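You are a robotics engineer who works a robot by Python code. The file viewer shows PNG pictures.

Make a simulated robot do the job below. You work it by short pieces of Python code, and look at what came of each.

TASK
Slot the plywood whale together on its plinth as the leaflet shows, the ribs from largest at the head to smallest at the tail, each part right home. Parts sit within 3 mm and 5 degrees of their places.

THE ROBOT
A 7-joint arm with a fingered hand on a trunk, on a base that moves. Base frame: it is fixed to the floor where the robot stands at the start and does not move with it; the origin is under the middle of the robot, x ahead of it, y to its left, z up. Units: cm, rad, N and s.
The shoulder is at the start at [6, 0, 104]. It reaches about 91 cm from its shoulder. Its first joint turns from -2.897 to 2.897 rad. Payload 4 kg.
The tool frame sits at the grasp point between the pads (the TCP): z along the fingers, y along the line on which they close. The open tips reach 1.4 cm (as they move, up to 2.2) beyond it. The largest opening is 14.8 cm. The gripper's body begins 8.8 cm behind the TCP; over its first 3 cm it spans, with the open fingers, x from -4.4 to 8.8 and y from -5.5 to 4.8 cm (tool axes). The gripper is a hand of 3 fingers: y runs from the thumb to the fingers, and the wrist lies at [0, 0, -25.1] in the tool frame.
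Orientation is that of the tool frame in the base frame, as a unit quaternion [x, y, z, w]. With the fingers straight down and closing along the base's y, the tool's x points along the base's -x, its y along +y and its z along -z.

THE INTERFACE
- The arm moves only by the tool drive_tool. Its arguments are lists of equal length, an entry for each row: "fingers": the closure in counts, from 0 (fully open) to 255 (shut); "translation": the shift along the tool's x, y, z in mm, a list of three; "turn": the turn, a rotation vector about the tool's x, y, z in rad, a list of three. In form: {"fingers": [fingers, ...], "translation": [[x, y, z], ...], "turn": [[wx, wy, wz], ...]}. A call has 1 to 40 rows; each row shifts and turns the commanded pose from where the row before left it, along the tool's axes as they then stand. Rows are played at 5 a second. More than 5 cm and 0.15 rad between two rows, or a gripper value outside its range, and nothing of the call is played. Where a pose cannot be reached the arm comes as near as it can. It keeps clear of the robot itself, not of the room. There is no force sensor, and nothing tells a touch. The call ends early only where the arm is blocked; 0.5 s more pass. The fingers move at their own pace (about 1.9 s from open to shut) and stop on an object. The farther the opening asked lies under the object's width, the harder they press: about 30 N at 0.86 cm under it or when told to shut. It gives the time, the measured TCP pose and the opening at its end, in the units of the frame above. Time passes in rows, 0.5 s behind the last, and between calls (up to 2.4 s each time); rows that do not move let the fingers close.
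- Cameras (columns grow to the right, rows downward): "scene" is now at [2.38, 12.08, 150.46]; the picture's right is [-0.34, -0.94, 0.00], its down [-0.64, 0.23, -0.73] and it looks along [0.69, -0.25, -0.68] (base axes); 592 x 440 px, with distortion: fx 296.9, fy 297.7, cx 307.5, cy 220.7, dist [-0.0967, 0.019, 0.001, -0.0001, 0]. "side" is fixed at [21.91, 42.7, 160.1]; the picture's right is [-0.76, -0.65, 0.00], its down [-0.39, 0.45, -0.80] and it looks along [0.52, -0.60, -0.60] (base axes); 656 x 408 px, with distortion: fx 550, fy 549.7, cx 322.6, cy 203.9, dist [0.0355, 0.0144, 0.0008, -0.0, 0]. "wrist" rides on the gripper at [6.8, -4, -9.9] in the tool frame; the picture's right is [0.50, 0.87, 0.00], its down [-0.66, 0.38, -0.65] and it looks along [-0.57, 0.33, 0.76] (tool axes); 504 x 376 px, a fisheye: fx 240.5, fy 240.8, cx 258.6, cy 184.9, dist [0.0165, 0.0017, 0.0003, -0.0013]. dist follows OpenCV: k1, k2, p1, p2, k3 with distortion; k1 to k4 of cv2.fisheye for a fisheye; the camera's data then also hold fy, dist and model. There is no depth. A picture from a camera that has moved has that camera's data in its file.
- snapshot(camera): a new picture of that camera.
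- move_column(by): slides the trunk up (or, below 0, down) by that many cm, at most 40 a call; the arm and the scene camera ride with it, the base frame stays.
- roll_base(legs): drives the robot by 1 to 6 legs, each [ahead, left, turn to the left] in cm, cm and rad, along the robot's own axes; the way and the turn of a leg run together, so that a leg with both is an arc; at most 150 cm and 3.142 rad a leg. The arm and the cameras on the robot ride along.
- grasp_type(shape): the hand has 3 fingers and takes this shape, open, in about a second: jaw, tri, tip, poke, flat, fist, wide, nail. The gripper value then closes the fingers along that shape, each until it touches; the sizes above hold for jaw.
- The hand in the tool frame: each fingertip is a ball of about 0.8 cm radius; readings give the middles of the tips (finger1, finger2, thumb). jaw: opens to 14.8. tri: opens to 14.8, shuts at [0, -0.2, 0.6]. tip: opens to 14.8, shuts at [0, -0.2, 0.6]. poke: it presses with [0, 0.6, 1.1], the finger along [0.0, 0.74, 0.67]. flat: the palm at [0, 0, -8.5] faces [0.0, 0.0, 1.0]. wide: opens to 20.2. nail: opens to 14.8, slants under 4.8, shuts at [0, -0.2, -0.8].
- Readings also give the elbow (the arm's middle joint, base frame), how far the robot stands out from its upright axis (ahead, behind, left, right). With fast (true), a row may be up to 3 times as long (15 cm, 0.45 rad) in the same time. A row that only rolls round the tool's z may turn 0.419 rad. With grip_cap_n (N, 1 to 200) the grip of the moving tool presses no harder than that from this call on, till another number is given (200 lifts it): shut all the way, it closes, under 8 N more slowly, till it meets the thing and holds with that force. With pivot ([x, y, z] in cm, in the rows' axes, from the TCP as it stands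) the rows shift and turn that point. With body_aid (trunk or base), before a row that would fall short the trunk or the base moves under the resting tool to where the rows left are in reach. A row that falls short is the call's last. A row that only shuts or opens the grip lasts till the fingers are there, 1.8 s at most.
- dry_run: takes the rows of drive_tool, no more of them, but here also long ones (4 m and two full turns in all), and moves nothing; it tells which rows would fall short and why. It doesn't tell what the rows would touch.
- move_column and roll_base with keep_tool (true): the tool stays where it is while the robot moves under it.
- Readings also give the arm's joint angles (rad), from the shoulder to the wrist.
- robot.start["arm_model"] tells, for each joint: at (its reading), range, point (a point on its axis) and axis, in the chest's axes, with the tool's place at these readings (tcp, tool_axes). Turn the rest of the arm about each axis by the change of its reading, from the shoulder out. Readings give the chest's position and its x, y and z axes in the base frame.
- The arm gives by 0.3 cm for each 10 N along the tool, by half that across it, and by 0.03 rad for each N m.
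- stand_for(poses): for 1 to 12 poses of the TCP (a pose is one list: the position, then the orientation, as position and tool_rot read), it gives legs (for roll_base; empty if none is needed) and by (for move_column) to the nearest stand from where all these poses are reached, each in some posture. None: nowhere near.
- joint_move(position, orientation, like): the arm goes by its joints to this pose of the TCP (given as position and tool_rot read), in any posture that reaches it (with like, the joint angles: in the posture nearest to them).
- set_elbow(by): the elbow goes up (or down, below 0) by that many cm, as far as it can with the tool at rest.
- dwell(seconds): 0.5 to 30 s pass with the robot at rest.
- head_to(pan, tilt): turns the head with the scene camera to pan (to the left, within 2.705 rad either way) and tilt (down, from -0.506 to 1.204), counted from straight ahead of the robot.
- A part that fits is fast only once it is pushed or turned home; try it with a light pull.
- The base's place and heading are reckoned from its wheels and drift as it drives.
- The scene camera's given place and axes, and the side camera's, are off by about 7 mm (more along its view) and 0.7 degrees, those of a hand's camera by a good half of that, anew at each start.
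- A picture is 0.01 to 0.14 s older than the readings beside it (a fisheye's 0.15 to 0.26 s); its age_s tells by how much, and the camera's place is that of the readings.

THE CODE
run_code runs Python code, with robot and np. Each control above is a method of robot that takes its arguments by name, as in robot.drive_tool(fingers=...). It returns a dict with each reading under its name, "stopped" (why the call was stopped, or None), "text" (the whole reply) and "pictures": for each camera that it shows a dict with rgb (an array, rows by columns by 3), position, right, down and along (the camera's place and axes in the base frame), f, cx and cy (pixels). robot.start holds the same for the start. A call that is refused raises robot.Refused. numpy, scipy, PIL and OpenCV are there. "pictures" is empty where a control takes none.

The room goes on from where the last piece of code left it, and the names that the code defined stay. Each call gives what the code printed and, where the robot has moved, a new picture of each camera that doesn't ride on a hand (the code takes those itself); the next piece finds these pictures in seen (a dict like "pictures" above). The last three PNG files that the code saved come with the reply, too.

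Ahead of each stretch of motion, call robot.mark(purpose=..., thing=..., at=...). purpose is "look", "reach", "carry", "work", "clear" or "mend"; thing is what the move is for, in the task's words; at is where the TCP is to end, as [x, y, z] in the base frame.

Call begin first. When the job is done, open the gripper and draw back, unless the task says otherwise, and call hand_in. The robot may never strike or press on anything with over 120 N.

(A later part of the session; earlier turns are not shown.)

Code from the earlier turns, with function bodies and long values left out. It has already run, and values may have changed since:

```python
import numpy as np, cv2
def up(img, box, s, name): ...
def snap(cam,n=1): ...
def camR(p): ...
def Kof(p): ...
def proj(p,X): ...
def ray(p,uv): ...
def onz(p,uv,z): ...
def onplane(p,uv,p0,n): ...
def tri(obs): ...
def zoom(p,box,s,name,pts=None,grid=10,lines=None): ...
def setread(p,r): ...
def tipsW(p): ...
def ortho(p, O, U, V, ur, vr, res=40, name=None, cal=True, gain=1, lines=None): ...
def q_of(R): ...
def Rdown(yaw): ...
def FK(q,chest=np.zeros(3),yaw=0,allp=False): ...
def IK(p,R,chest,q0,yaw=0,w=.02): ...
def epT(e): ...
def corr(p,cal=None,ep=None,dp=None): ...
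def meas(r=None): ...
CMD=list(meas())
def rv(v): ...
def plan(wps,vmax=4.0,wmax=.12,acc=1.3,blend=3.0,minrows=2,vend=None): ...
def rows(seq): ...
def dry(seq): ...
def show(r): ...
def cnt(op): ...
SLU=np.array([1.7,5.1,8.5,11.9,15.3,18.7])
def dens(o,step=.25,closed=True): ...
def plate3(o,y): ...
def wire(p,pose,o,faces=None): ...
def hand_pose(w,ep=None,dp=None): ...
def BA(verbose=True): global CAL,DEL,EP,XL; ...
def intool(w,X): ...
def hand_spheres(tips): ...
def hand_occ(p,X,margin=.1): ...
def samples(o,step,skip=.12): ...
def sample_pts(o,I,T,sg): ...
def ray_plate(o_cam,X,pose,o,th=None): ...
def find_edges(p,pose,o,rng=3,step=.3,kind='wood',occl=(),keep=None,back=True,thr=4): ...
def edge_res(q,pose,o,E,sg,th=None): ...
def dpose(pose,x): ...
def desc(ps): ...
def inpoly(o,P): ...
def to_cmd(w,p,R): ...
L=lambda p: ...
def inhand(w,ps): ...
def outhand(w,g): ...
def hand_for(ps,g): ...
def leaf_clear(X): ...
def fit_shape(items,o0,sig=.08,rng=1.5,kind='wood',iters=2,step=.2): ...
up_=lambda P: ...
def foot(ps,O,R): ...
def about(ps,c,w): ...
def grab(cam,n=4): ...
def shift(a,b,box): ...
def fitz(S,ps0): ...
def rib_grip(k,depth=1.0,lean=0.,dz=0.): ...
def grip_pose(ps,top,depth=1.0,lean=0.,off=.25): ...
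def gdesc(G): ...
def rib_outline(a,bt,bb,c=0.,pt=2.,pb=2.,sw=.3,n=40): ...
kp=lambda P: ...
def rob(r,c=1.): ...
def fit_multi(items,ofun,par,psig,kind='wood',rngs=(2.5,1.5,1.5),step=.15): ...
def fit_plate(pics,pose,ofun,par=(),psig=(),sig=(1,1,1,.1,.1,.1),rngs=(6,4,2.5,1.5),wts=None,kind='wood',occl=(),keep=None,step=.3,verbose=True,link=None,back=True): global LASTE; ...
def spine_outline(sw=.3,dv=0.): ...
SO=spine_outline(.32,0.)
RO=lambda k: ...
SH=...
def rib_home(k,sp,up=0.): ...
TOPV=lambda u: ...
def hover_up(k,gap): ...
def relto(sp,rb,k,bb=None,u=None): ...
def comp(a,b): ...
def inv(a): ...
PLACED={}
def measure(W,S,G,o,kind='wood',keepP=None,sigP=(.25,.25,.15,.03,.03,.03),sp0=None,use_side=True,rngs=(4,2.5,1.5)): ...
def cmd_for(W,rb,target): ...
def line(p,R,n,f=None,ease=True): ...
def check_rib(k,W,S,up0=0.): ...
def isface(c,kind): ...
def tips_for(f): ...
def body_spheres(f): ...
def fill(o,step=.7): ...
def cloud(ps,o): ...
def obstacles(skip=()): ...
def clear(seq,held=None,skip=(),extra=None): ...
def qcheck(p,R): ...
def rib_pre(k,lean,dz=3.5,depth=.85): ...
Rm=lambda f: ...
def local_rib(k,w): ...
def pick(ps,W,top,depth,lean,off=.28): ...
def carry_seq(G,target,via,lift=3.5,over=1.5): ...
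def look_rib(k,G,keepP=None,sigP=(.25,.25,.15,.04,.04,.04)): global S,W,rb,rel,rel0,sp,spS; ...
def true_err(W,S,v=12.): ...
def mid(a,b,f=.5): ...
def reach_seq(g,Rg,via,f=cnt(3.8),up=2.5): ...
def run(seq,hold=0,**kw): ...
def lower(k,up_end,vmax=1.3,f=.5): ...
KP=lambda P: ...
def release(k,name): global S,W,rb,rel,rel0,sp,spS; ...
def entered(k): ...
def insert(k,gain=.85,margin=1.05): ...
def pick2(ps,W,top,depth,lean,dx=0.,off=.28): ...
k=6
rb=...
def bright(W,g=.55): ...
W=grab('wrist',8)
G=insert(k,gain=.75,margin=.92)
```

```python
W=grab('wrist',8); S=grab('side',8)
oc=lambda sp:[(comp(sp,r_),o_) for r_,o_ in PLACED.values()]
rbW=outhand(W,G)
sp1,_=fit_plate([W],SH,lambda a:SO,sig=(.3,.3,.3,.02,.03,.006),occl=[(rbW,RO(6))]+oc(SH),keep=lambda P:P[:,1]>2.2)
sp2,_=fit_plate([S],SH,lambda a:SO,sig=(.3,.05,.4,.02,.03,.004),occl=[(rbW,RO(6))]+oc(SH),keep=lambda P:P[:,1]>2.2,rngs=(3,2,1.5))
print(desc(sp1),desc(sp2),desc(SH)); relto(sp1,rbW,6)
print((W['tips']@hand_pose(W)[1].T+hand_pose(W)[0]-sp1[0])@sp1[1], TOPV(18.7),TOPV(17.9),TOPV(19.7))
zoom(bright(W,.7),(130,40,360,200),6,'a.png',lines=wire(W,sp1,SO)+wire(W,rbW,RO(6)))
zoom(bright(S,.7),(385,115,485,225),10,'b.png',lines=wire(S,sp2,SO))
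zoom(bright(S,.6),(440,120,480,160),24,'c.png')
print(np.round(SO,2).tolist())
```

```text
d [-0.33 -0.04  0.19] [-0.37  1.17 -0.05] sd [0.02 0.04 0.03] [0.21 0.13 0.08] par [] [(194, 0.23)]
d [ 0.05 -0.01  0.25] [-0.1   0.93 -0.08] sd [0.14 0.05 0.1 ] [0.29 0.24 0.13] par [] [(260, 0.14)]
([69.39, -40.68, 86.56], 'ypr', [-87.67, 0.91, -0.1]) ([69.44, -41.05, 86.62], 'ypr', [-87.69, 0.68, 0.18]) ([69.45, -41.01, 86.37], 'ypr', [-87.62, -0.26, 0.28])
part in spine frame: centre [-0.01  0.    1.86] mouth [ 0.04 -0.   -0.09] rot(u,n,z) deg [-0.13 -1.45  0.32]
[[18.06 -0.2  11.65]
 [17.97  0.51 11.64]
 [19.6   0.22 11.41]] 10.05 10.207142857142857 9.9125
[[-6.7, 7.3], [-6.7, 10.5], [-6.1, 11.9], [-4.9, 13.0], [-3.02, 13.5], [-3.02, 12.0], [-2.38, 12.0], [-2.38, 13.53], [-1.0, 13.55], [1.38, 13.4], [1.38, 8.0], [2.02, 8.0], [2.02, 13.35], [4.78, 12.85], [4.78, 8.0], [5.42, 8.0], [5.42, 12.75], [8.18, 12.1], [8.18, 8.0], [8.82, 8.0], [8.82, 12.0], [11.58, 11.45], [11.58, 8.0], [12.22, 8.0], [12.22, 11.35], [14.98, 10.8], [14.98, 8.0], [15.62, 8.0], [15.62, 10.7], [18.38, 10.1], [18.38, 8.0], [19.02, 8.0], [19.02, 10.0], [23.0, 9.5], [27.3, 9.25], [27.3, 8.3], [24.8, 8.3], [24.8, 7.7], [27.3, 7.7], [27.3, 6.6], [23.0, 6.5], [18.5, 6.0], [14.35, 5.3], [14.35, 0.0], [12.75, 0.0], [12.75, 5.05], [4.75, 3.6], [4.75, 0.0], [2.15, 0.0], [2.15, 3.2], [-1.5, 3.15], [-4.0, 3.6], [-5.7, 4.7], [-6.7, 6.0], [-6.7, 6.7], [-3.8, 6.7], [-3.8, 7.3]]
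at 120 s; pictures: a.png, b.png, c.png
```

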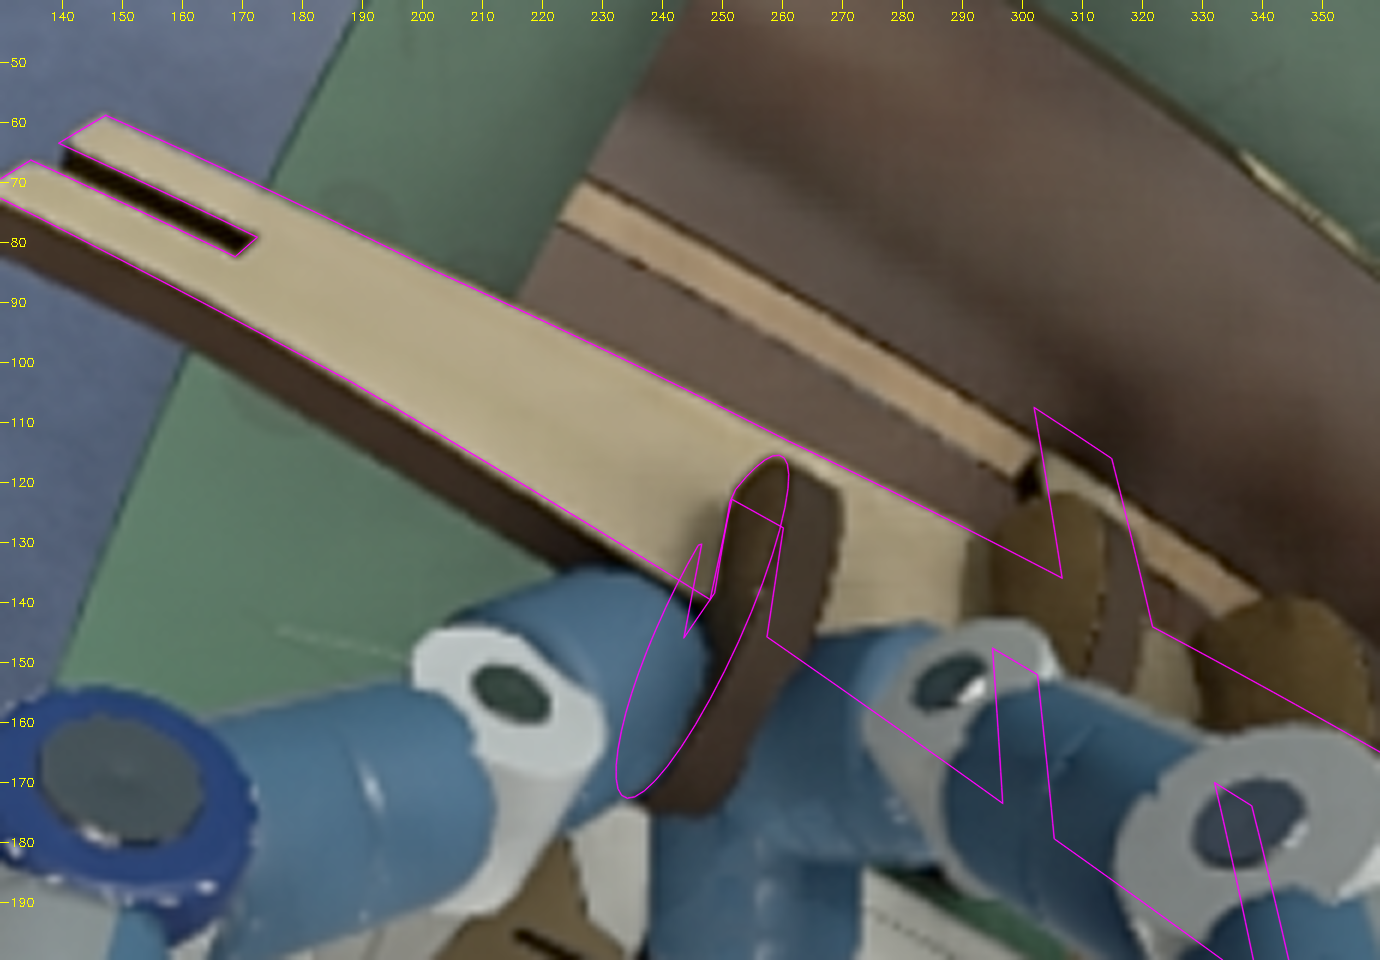

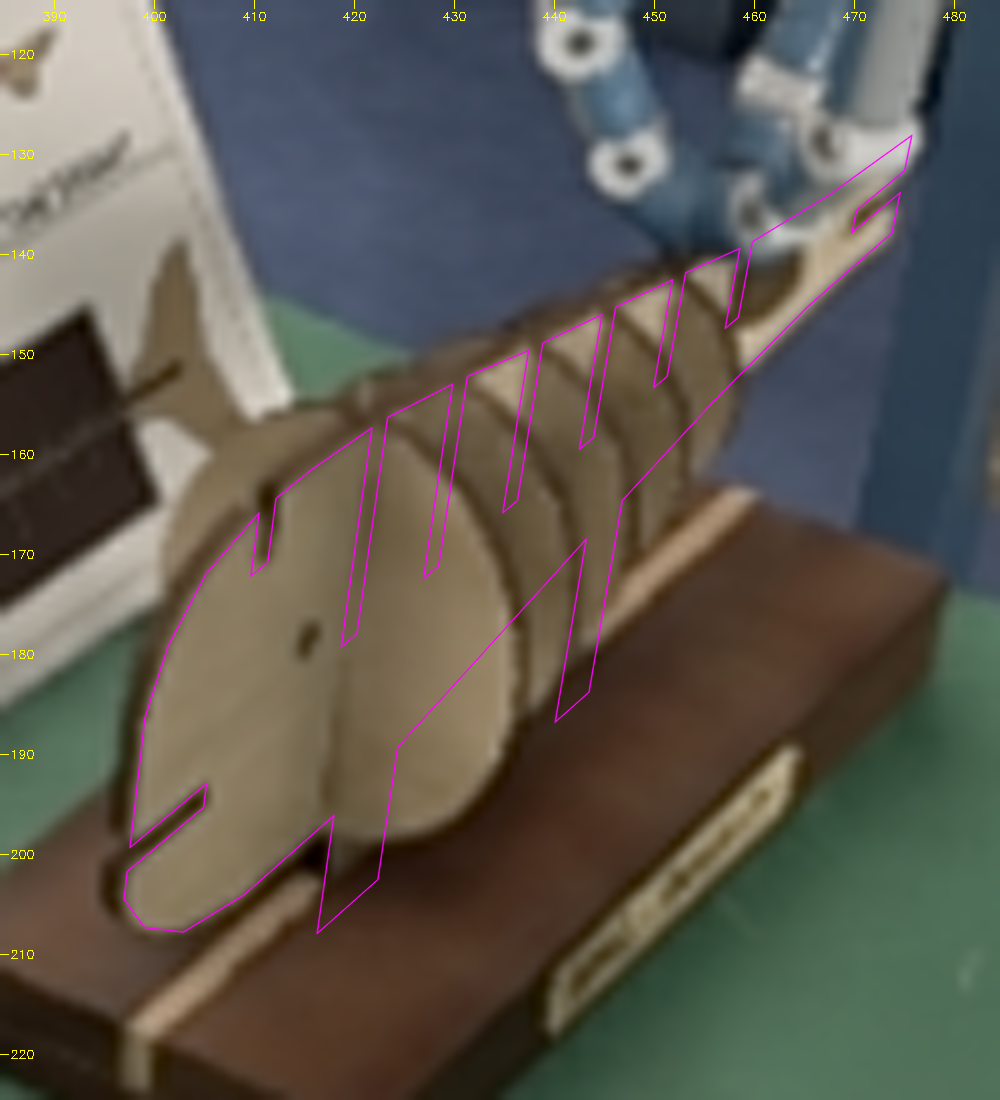

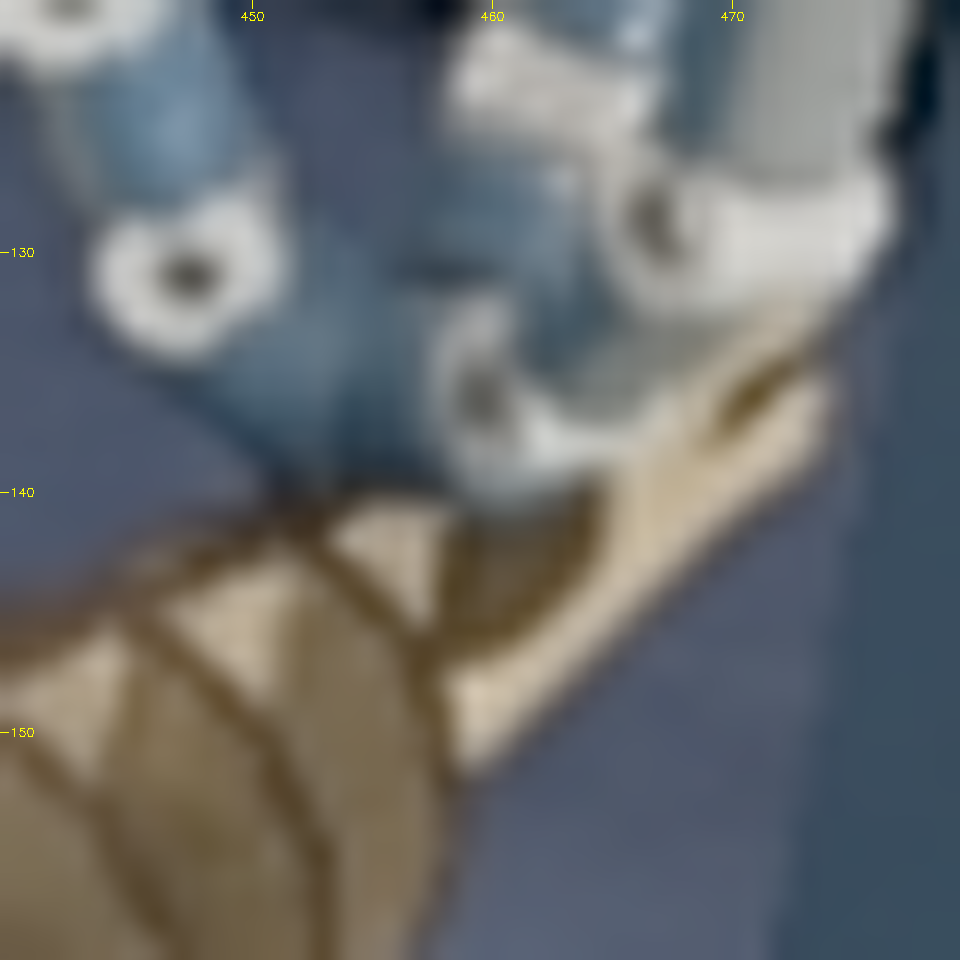

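```python
robot.mark(purpose='work',thing='rib 6',at=(CMD[0]+[-.05,.13,-.4]).tolist())
W_a=W; S_a=S
p0,R0=CMD
run(line(p0+[-.06,.14,0],R0,2),hold=1)
def look2(G,o,k=None):
    global W,S,sp1,sp2,rbW
    W=grab('wrist',8); S=grab('side',8); rbW=outhand(W,G)
    sp1,_=fit_plate([W],SH,lambda a:SO,sig=(.3,.3,.3,.02,.03,.006),occl=[(rbW,o)]+oc(SH),keep=lambda P:P[:,1]>2.2)
    sp2,_=fit_plate([S],SH,lambda a:SO,sig=(.3,.05,.4,.02,.03,.004),occl=[(rbW,o)]+oc(SH),keep=lambda P:P[:,1]>2.2,rngs=(3,2,1.5))
    print(desc(sp1),desc(sp2))
    if k: relto(sp1,rbW,k)
look2(G,RO(6),6)
print(shift(S_a,S,(398,160,430,205)))
zoom(bright(W,.7),(130,40,360,200),6,'a.png',lines=wire(W,sp1,SO)+wire(W,rbW,RO(6)))
zoom(bright(S,.7),(385,115,485,225),10,'b.png',lines=wire(S,SH,SO))
```

```text
t 120.3 pos [ 70.28 -59.35  98.16] err [ 0.02 -0.1   0.36] rot err [-0.17 -0.06  0.05] open 0.7 stopped None
 tips [[0.33, 0.49, 0.19], [-0.38, 0.57, 0.25], [-0.04, -1.04, 0.53]] q [0.265, 0.942, -0.707, 1.18, 0.646, 1.154, -2.599] chest [15.14, -24.6, 113.83]
d [-0.4  -0.04  0.23] [ 0.1   1.12 -0.1 ] sd [0.02 0.04 0.03] [0.21 0.12 0.08] par [] [(198, 0.24)]
d [-0.08 -0.01  0.08] [ 0.59  0.14 -0.13] sd [0.13 0.05 0.1 ] [0.27 0.23 0.12] par [] [(314, 0.14)]
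([69.39, -40.61, 86.6], 'ypr', [-87.71, 0.87, 0.38]) ([69.44, -40.93, 86.45], 'ypr', [-87.74, -0.11, 0.87])
part in spine frame: centre [-0.03 -0.01  1.86] mouth [ 0.02 -0.03 -0.09] rot(u,n,z) deg [-0.55 -1.41  0.38]
(array([-0.01,  0.71]), 0.964)
at 120 s; pictures: scene, side, a.png, b.png
```

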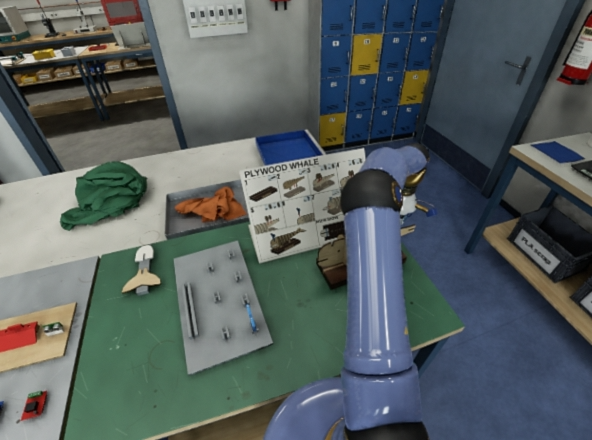

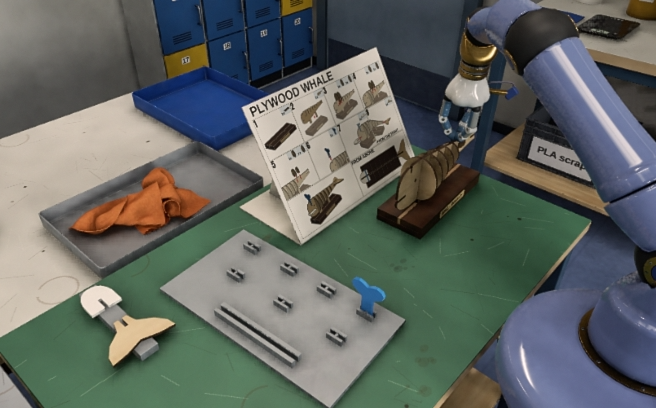

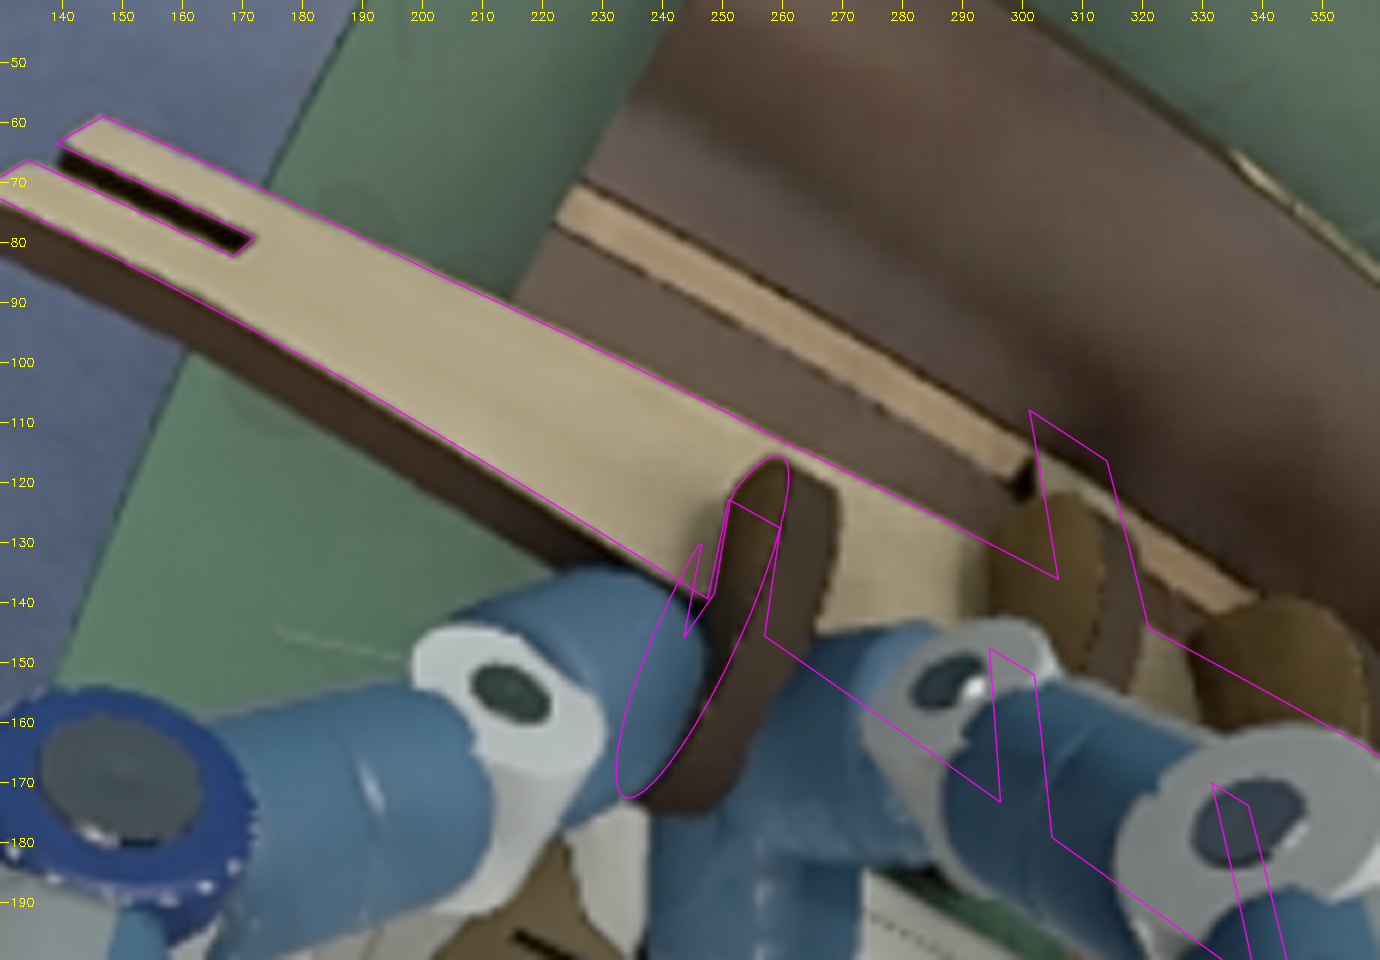

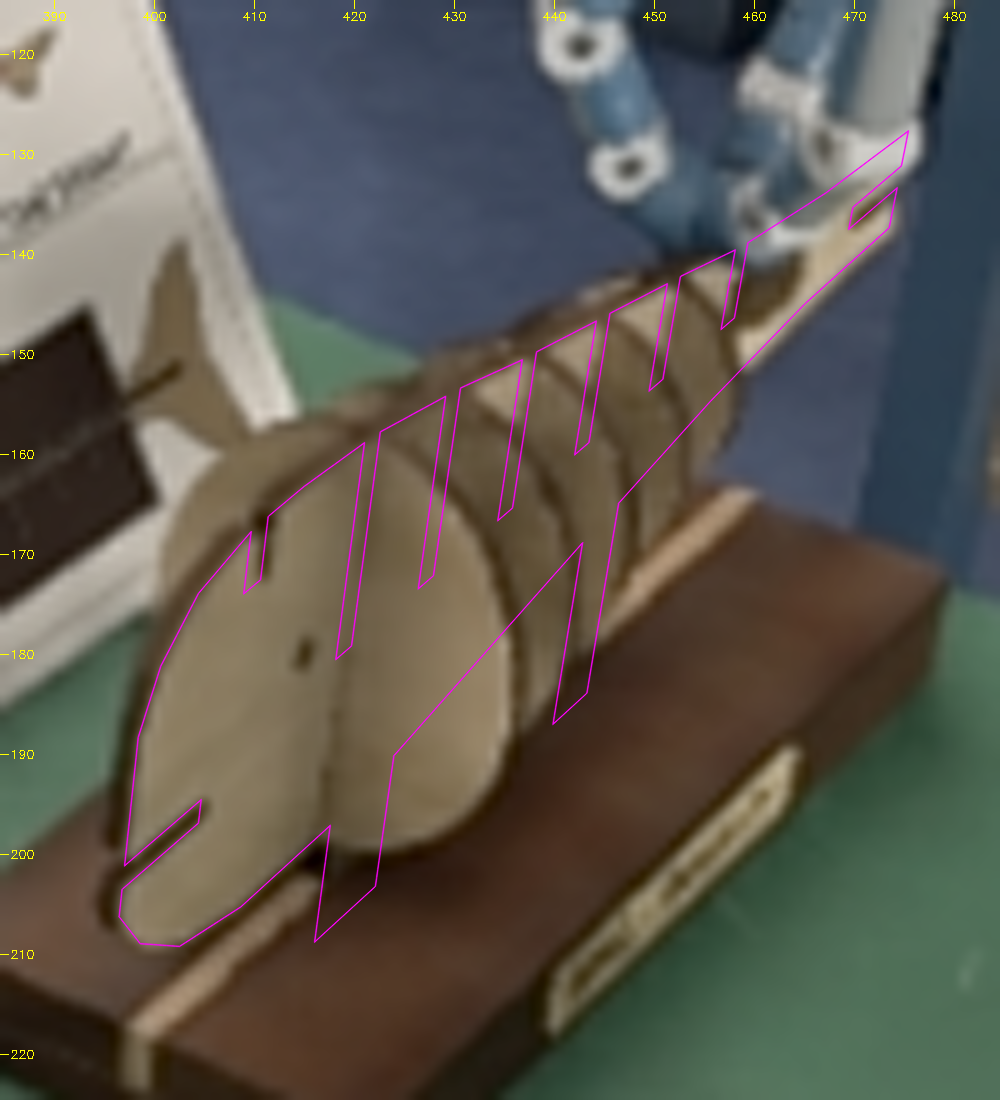

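```python
W=grab('wrist',8); S=grab('side',8)
print('age',W.get('age_s'),S.get('age_s'))
t,R=hand_pose(W)
def circ(p,c,r):
    q=corr(p); d=c-q['position']; d/=np.linalg.norm(d); a=np.cross(d,[0,0,1.]); a/=np.linalg.norm(a); b=np.cross(d,a); th=np.linspace(0,2*np.pi,40)
    return proj(q,c+r*(np.outer(np.cos(th),a)+np.outer(np.sin(th),b)))
TT=W['tips']@R.T+t; print(TT, (TT-SH[0])@SH[1])
zoom(bright(W,.6),(195,105,305,215),10,'a.png',lines=[circ(W,c,r) for c in TT for r in (.8,1.0)])
zoom(bright(S,.6),(440,120,480,160),24,'b.png',lines=[circ(S,c+[0,-.3,0],r) for c in TT for r in (1.0,)]+wire(S,sp2,SO,faces=(1,-1)))
print(shift(W_a,W,(130,45,190,95)),shift(W_a,W,(215,60,300,100)),shift(W_a,W,(250,110,275,140)))
```

```text
age 0.185 0.046
[[ 69.84 -58.82  97.98]
 [ 70.55 -58.7   97.97]
 [ 70.32 -60.34  97.71]] [[17.87 -0.29 11.53]
 [17.78  0.42 11.52]
 [19.4   0.12 11.25]]
(array([-0.4 ,  0.02]), 0.997) (array([-0.6 ,  0.53]), 0.989) (array([-0.41,  0.13]), 0.993)
at 120 s; pictures: a.png, b.png
```

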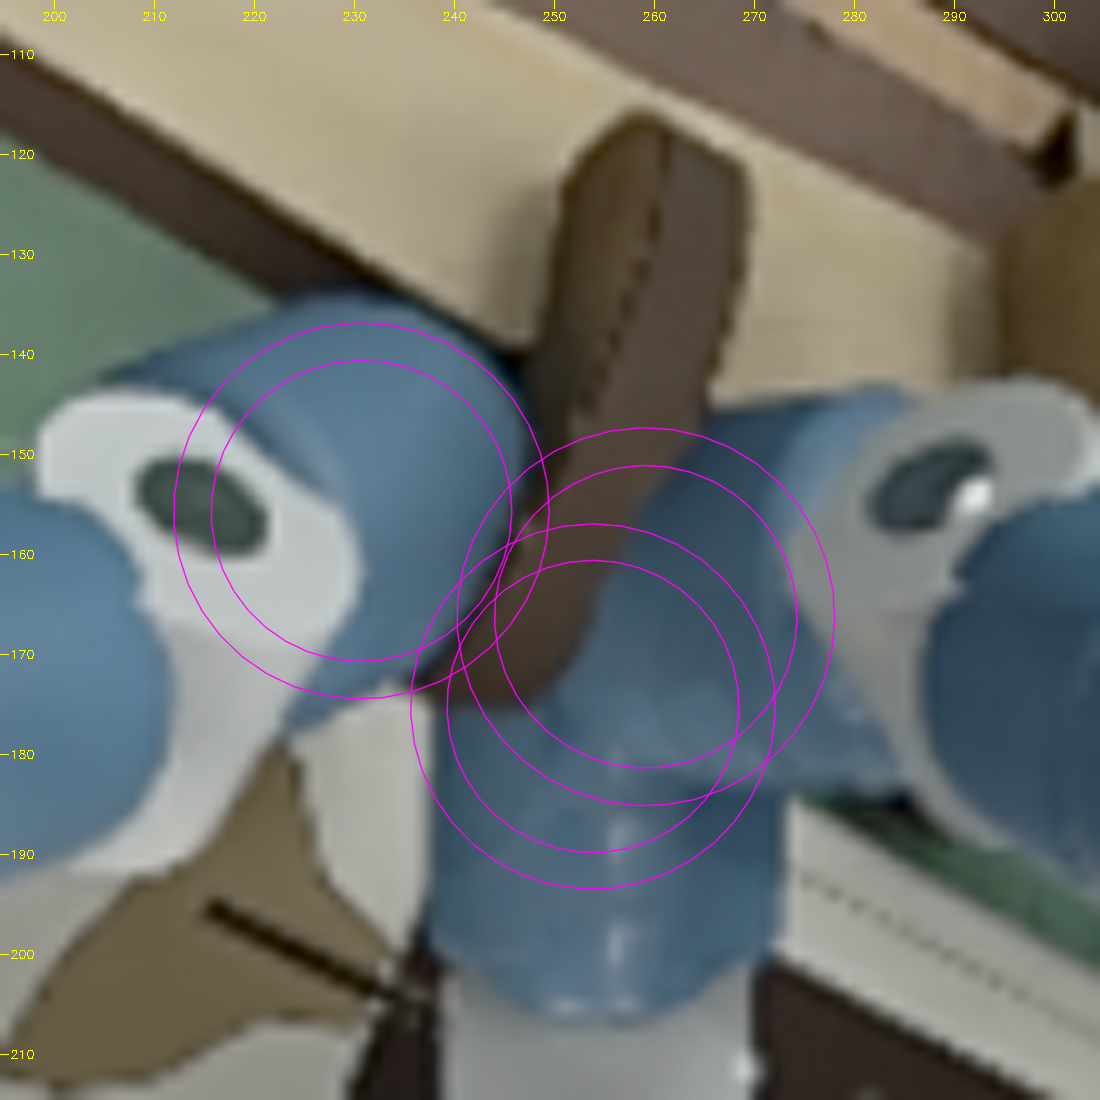

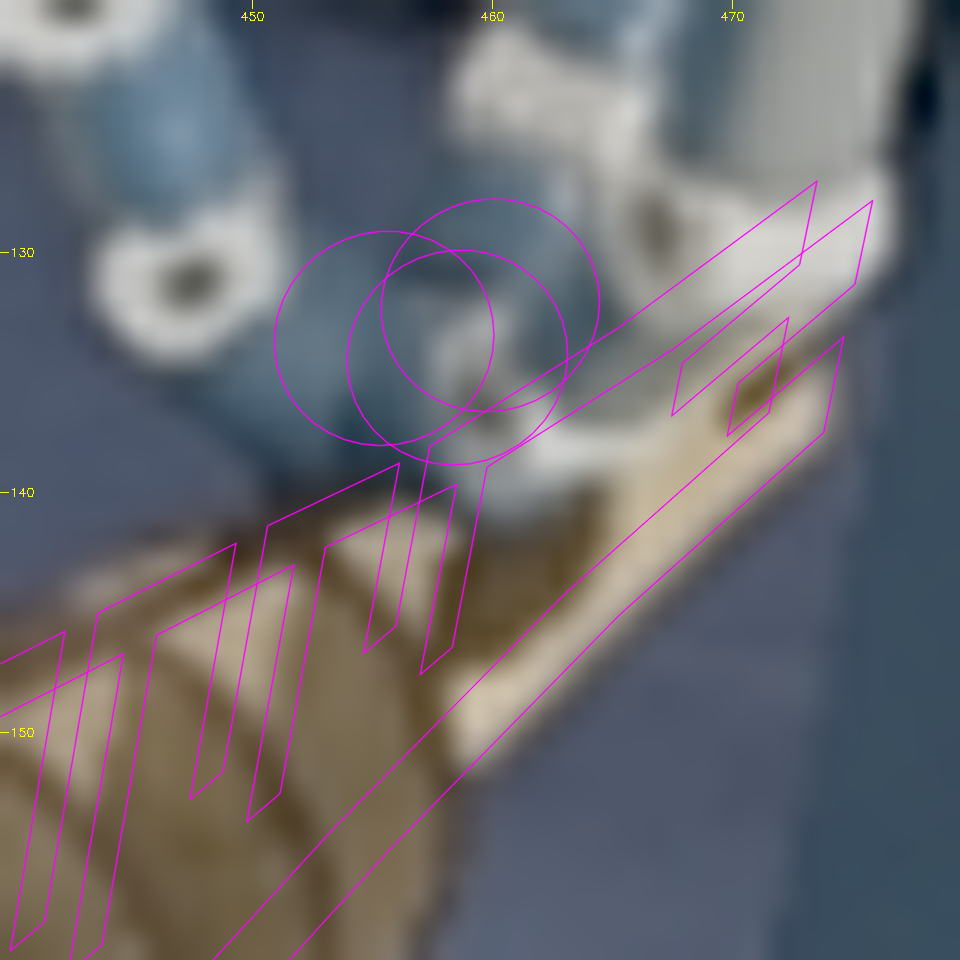

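```python
W_b=W; S_b=S
p0,R0=CMD
run([(p0,R0,255)]*2,grip_cap_n=3)
look2(G,RO(6),6)
print(shift(W_b,W,(130,45,190,95)),shift(W_b,W,(215,60,300,100)),'rib',shift(W_b,W,(250,110,275,140)),'head',shift(S_b,S,(398,160,430,205)))
zoom(bright(W,.7),(130,40,360,210),6,'a.png',lines=wire(W,sp1,SO)+wire(W,rbW,RO(6)))
zoom(bright(S,.7),(385,115,485,225),10,'b.png',lines=wire(S,SH,SO))
```

```text
t 121.2 pos [ 70.28 -59.34  98.15] err [ 0.02 -0.09  0.35] rot err [-0.17 -0.06  0.05] open 0.57 stopped None
 tips [[0.53, 0.39, 0.21], [-0.25, 0.42, 0.25], [-0.02, -1.31, 0.67]] q [0.265, 0.942, -0.707, 1.18, 0.646, 1.155, -2.599] chest [15.15, -24.61, 113.82]
d [-0.3  -0.04  0.08] [ 0.05  0.66 -0.09] sd [0.02 0.04 0.03] [0.21 0.13 0.08] par [] [(194, 0.24)]
d [-0.04 -0.01  0.12] [ 0.3   0.27 -0.16] sd [0.14 0.05 0.1 ] [0.27 0.25 0.14] par [] [(289, 0.14)]
([69.4, -40.71, 86.45], 'ypr', [-87.71, 0.4, 0.32]) ([69.44, -40.97, 86.49], 'ypr', [-87.78, 0.01, 0.58])
part in spine frame: centre [-0.06 -0.02  1.85] mouth [-0.03 -0.04 -0.1 ] rot(u,n,z) deg [-0.51 -0.93  0.38]
(array([-1.28,  0.2 ]), 0.995) (array([-1.08, -0.45]), 0.993) rib (array([0.11, 0.28]), 0.944) head (array([-0.09, -0.23]), 0.993)
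at 121 s; pictures: scene, side, a.png, b.png
```

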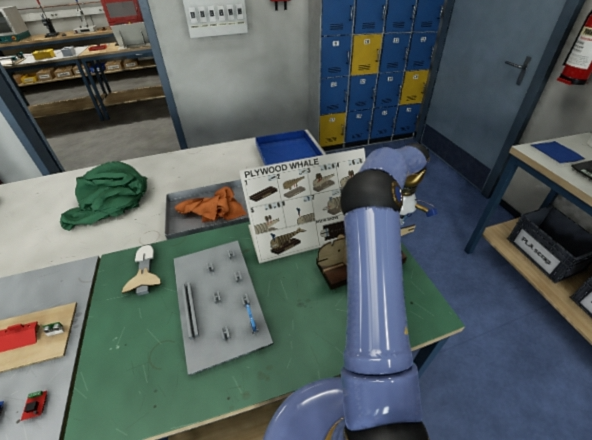

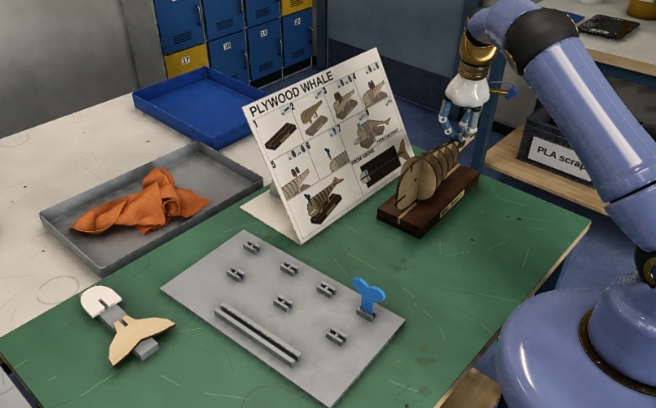

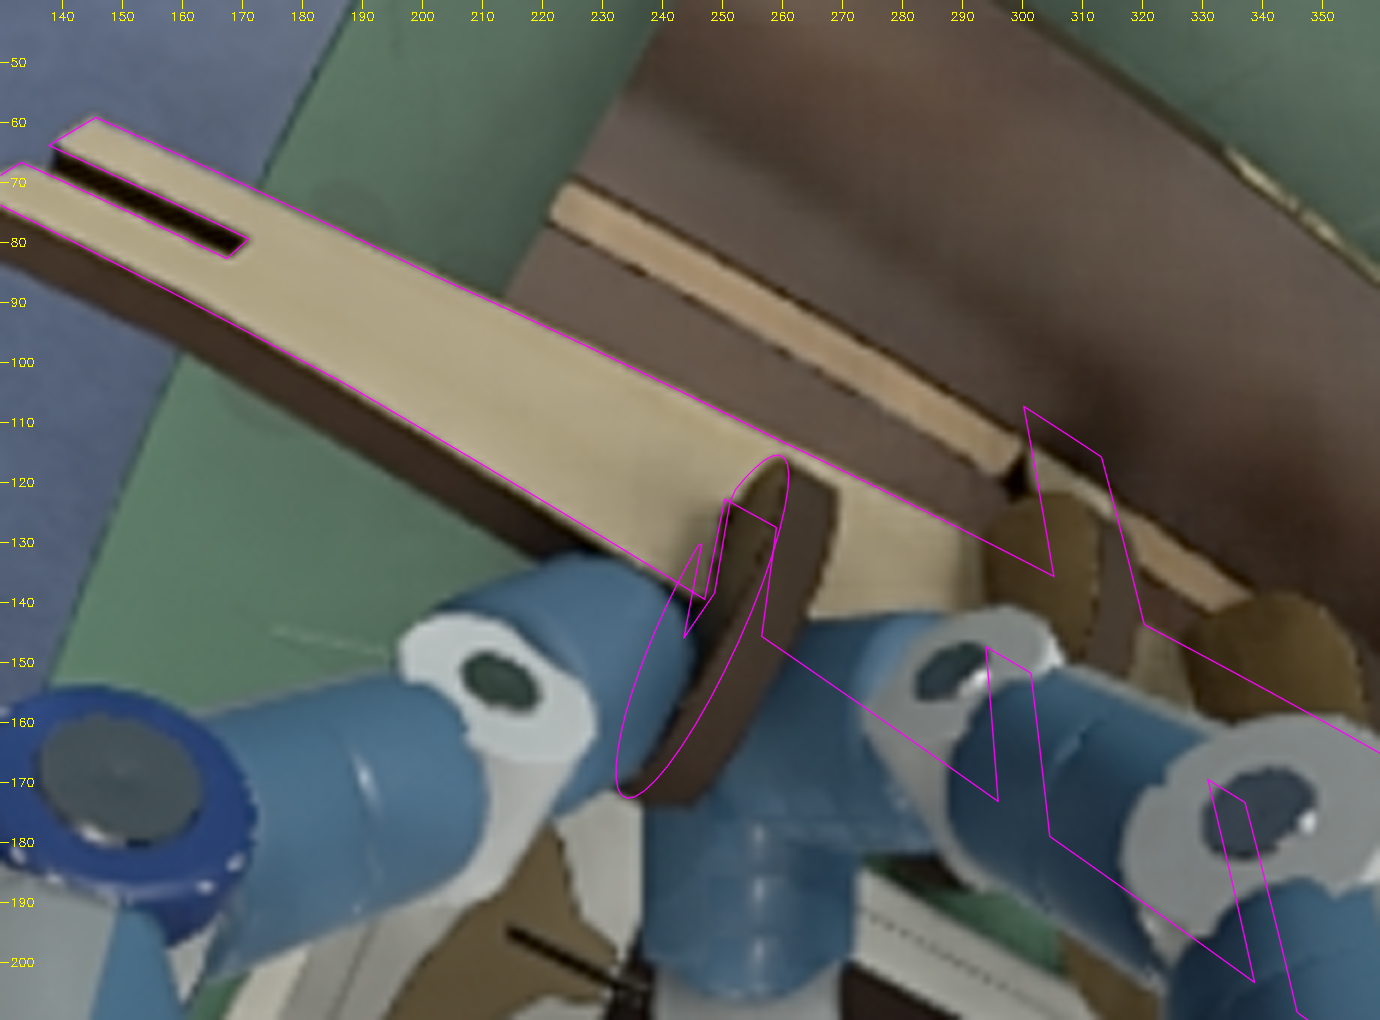

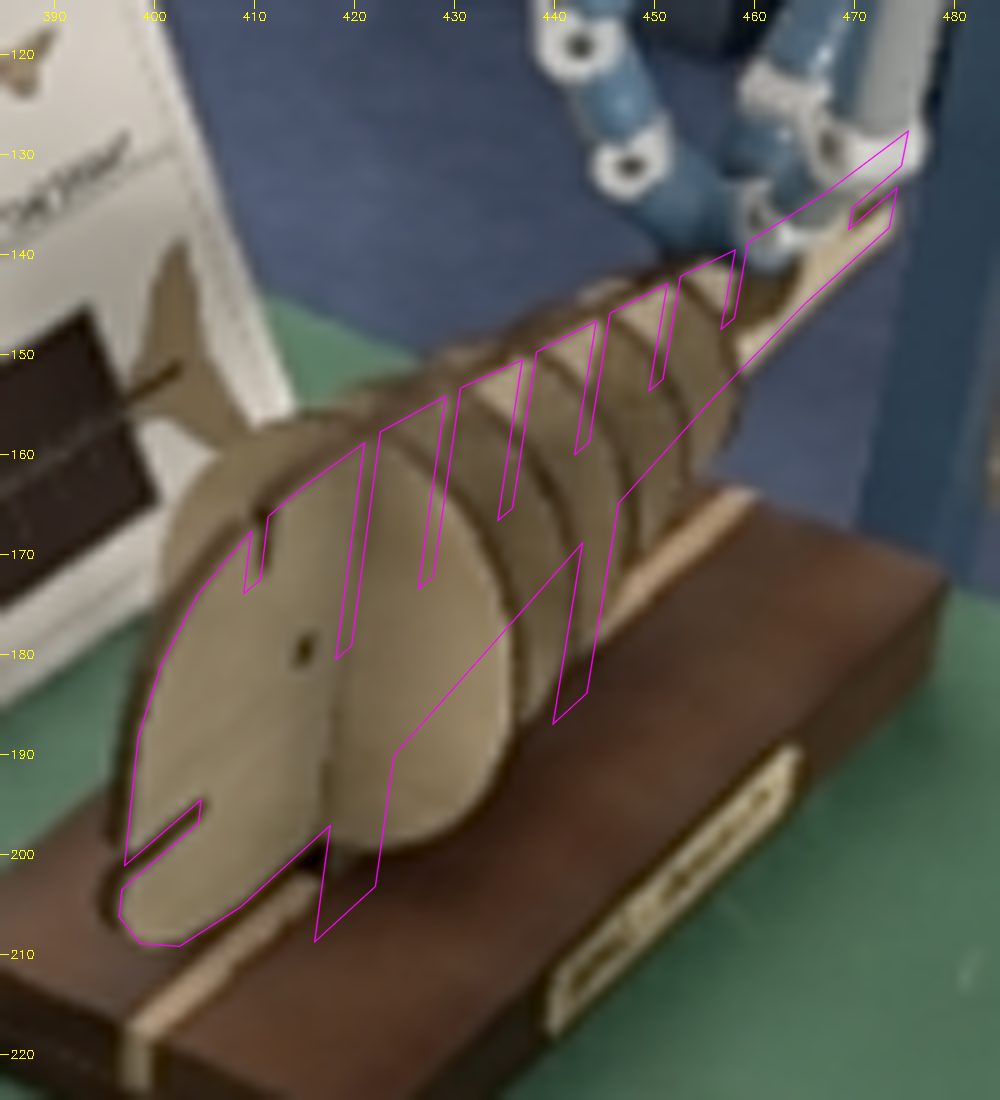

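```python
W_c=W; S_c=S
run([(p0,R0,255)]*1,grip_cap_n=1)
look2(G,RO(6),6)
print(shift(W_c,W,(130,45,190,95)),shift(W_c,W,(215,60,300,100)),'rib',shift(W_c,W,(250,110,275,140)),'head',shift(S_c,S,(398,160,430,205)))
zoom(bright(W,.7),(130,40,360,210),6,'a.png',lines=wire(W,sp1,SO)+wire(W,rbW,RO(6)))
zoom(bright(S,.7),(385,115,485,225),10,'b.png',lines=wire(S,SH,SO))
```

```text
t 121.9 pos [ 70.28 -59.34  98.14] err [ 0.02 -0.09  0.34] rot err [-0.17 -0.06  0.05] open 0.69 stopped None
 tips [[0.63, 0.53, 0.33], [-0.4, 0.42, 0.3], [-0.03, -1.43, 0.72]] q [0.265, 0.942, -0.707, 1.18, 0.646, 1.154, -2.599] chest [15.15, -24.61, 113.82]
d [-0.29  0.01  0.09] [ 0.06  0.73 -0.12] sd [0.02 0.04 0.03] [0.21 0.13 0.08] par [] [(190, 0.25)]
d [-0.04 -0.01  0.11] [ 0.3   0.22 -0.16] sd [0.14 0.05 0.1 ] [0.27 0.25 0.14] par [] [(285, 0.15)]
([69.44, -40.71, 86.46], 'ypr', [-87.73, 0.47, 0.33]) ([69.44, -40.96, 86.48], 'ypr', [-87.77, -0.04, 0.58])
part in spine frame: centre [-0.07 -0.06  1.85] mouth [-0.04 -0.07 -0.1 ] rot(u,n,z) deg [-0.52 -1.01  0.4 ]
(array([-0.28,  0.31]), 0.996) (array([-0.18,  0.08]), 0.996) rib (array([-0.39,  0.25]), 0.968) head (array([-0.03,  0.05]), 0.999)
at 122 s; pictures: scene, side, a.png, b.png
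```

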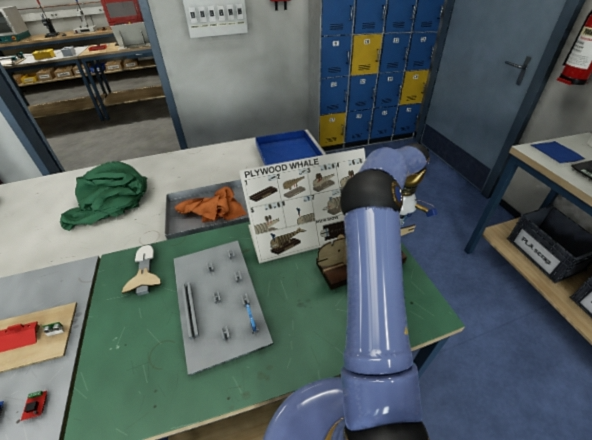

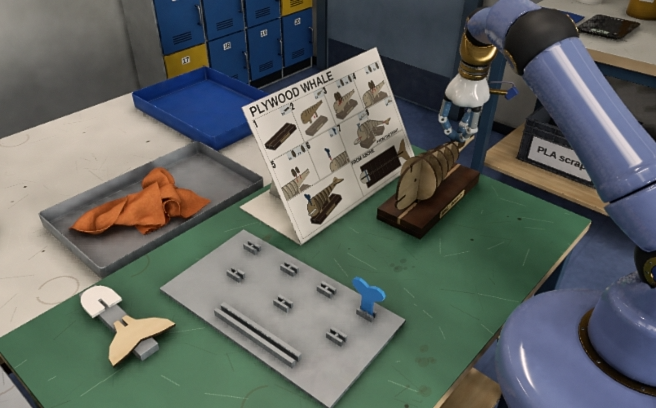

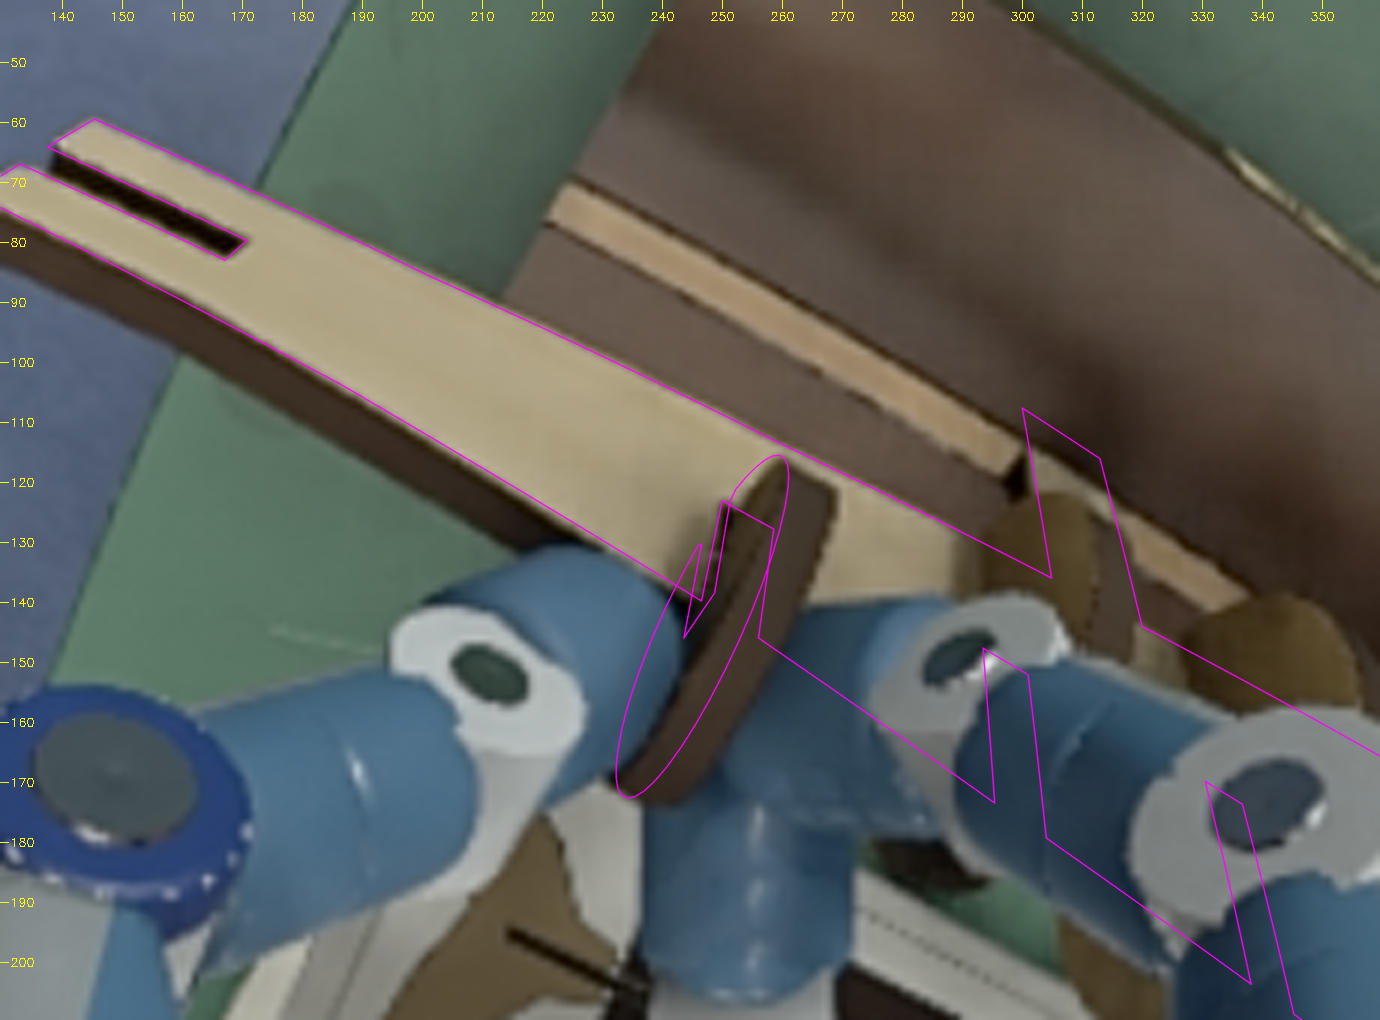

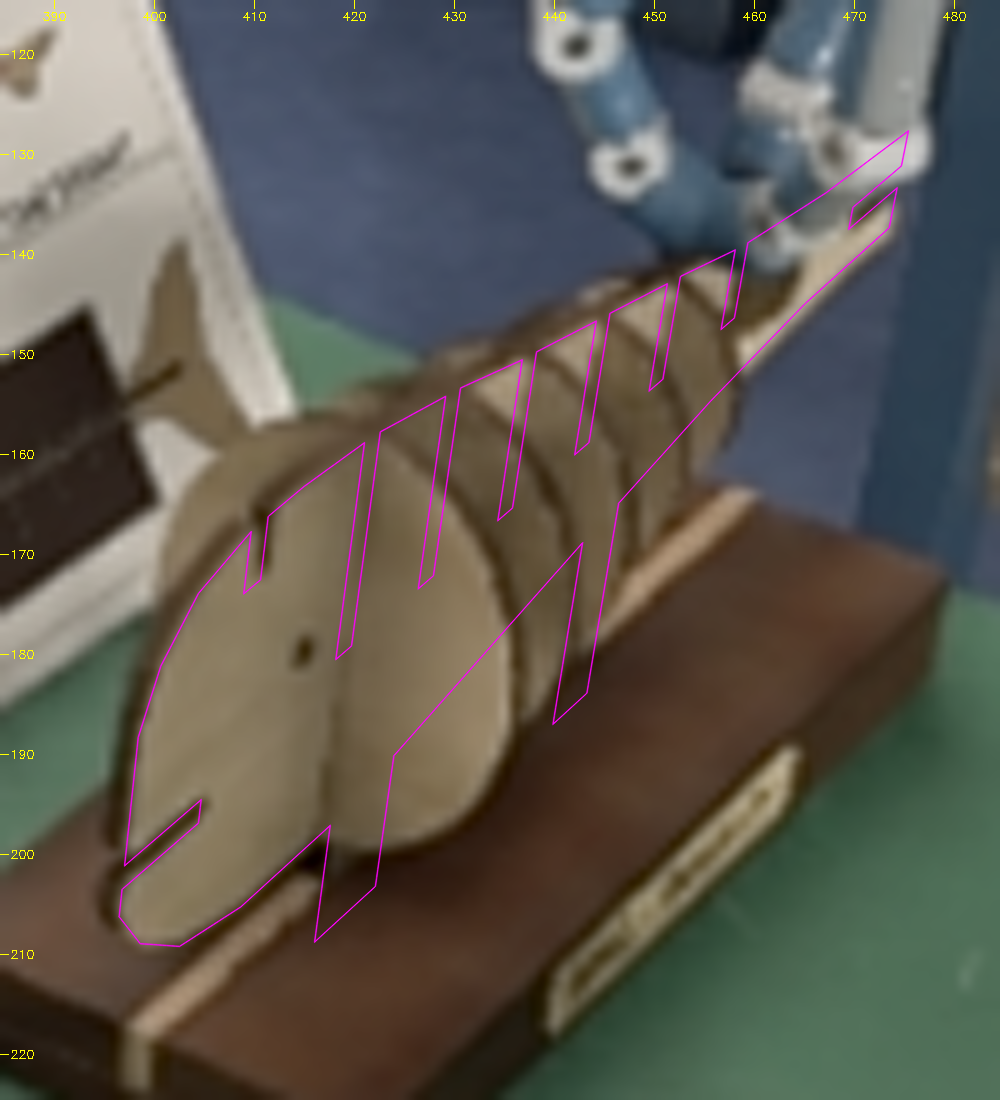

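```python
robot.mark(purpose='clear',thing='rib 6',at=(CMD[0]+[0,0,.8]).tolist())
p0,R0=CMD
run([(p0+[0,0,.2],R0,cnt(2.4)),(p0+[0,0,.35],R0,cnt(3.0)),(p0+[0,0,.6],R0,cnt(3.8)),(p0+[0,0,.8],R0,cnt(3.8))],hold=1)
S,W=grab('side'),grab('wrist'); sp=SH
rb,sp,rel0,spS,rel=check_rib(6,W,S); relto(sp,comp(sp,rel0),6)
zoom(bright(W,.7),(130,40,360,210),6,'c.png',lines=wire(W,rib_home(6,sp),RO(6)))
zoom(bright(S,.7),(385,115,485,225),10,'b.png',lines=wire(S,SH,SO))
```

```text
t 123.2 pos [ 70.21 -59.29  98.64] err [-0.05 -0.04  0.04] rot err [-0.18  0.17  0.05] open 3.77 stopped None
 tips [[2.5, 1.42, 0.61], [-2.34, 1.31, 0.6], [0.0, -2.7, 0.65]] q [0.267, 0.937, -0.707, 1.169, 0.639, 1.168, -2.594] chest [15.2, -24.63, 113.82]
d [ 0.    0.01 -0.01] [ 0.12 -0.11  0.05] sd [0.06 0.02 0.1 ] [0.46 1.59 0.44] par [] [(76, 0.16), (21, 0.25)]
n 86 186 spine ([69.39, -40.68, 86.49], 'ypr', [-87.8, -0.08, -0.14]) side ([69.45, -41.02, 86.41], 'ypr', [-87.59, -0.39, 0.19])
part in spine frame: centre [ 0.09 -0.04  0.05] mouth [ 0.08 -0.02 -1.9 ] rot(u,n,z) deg [ 0.61  0.29 -0.02]
at 123 s; pictures: scene, side, c.png, b.png
```

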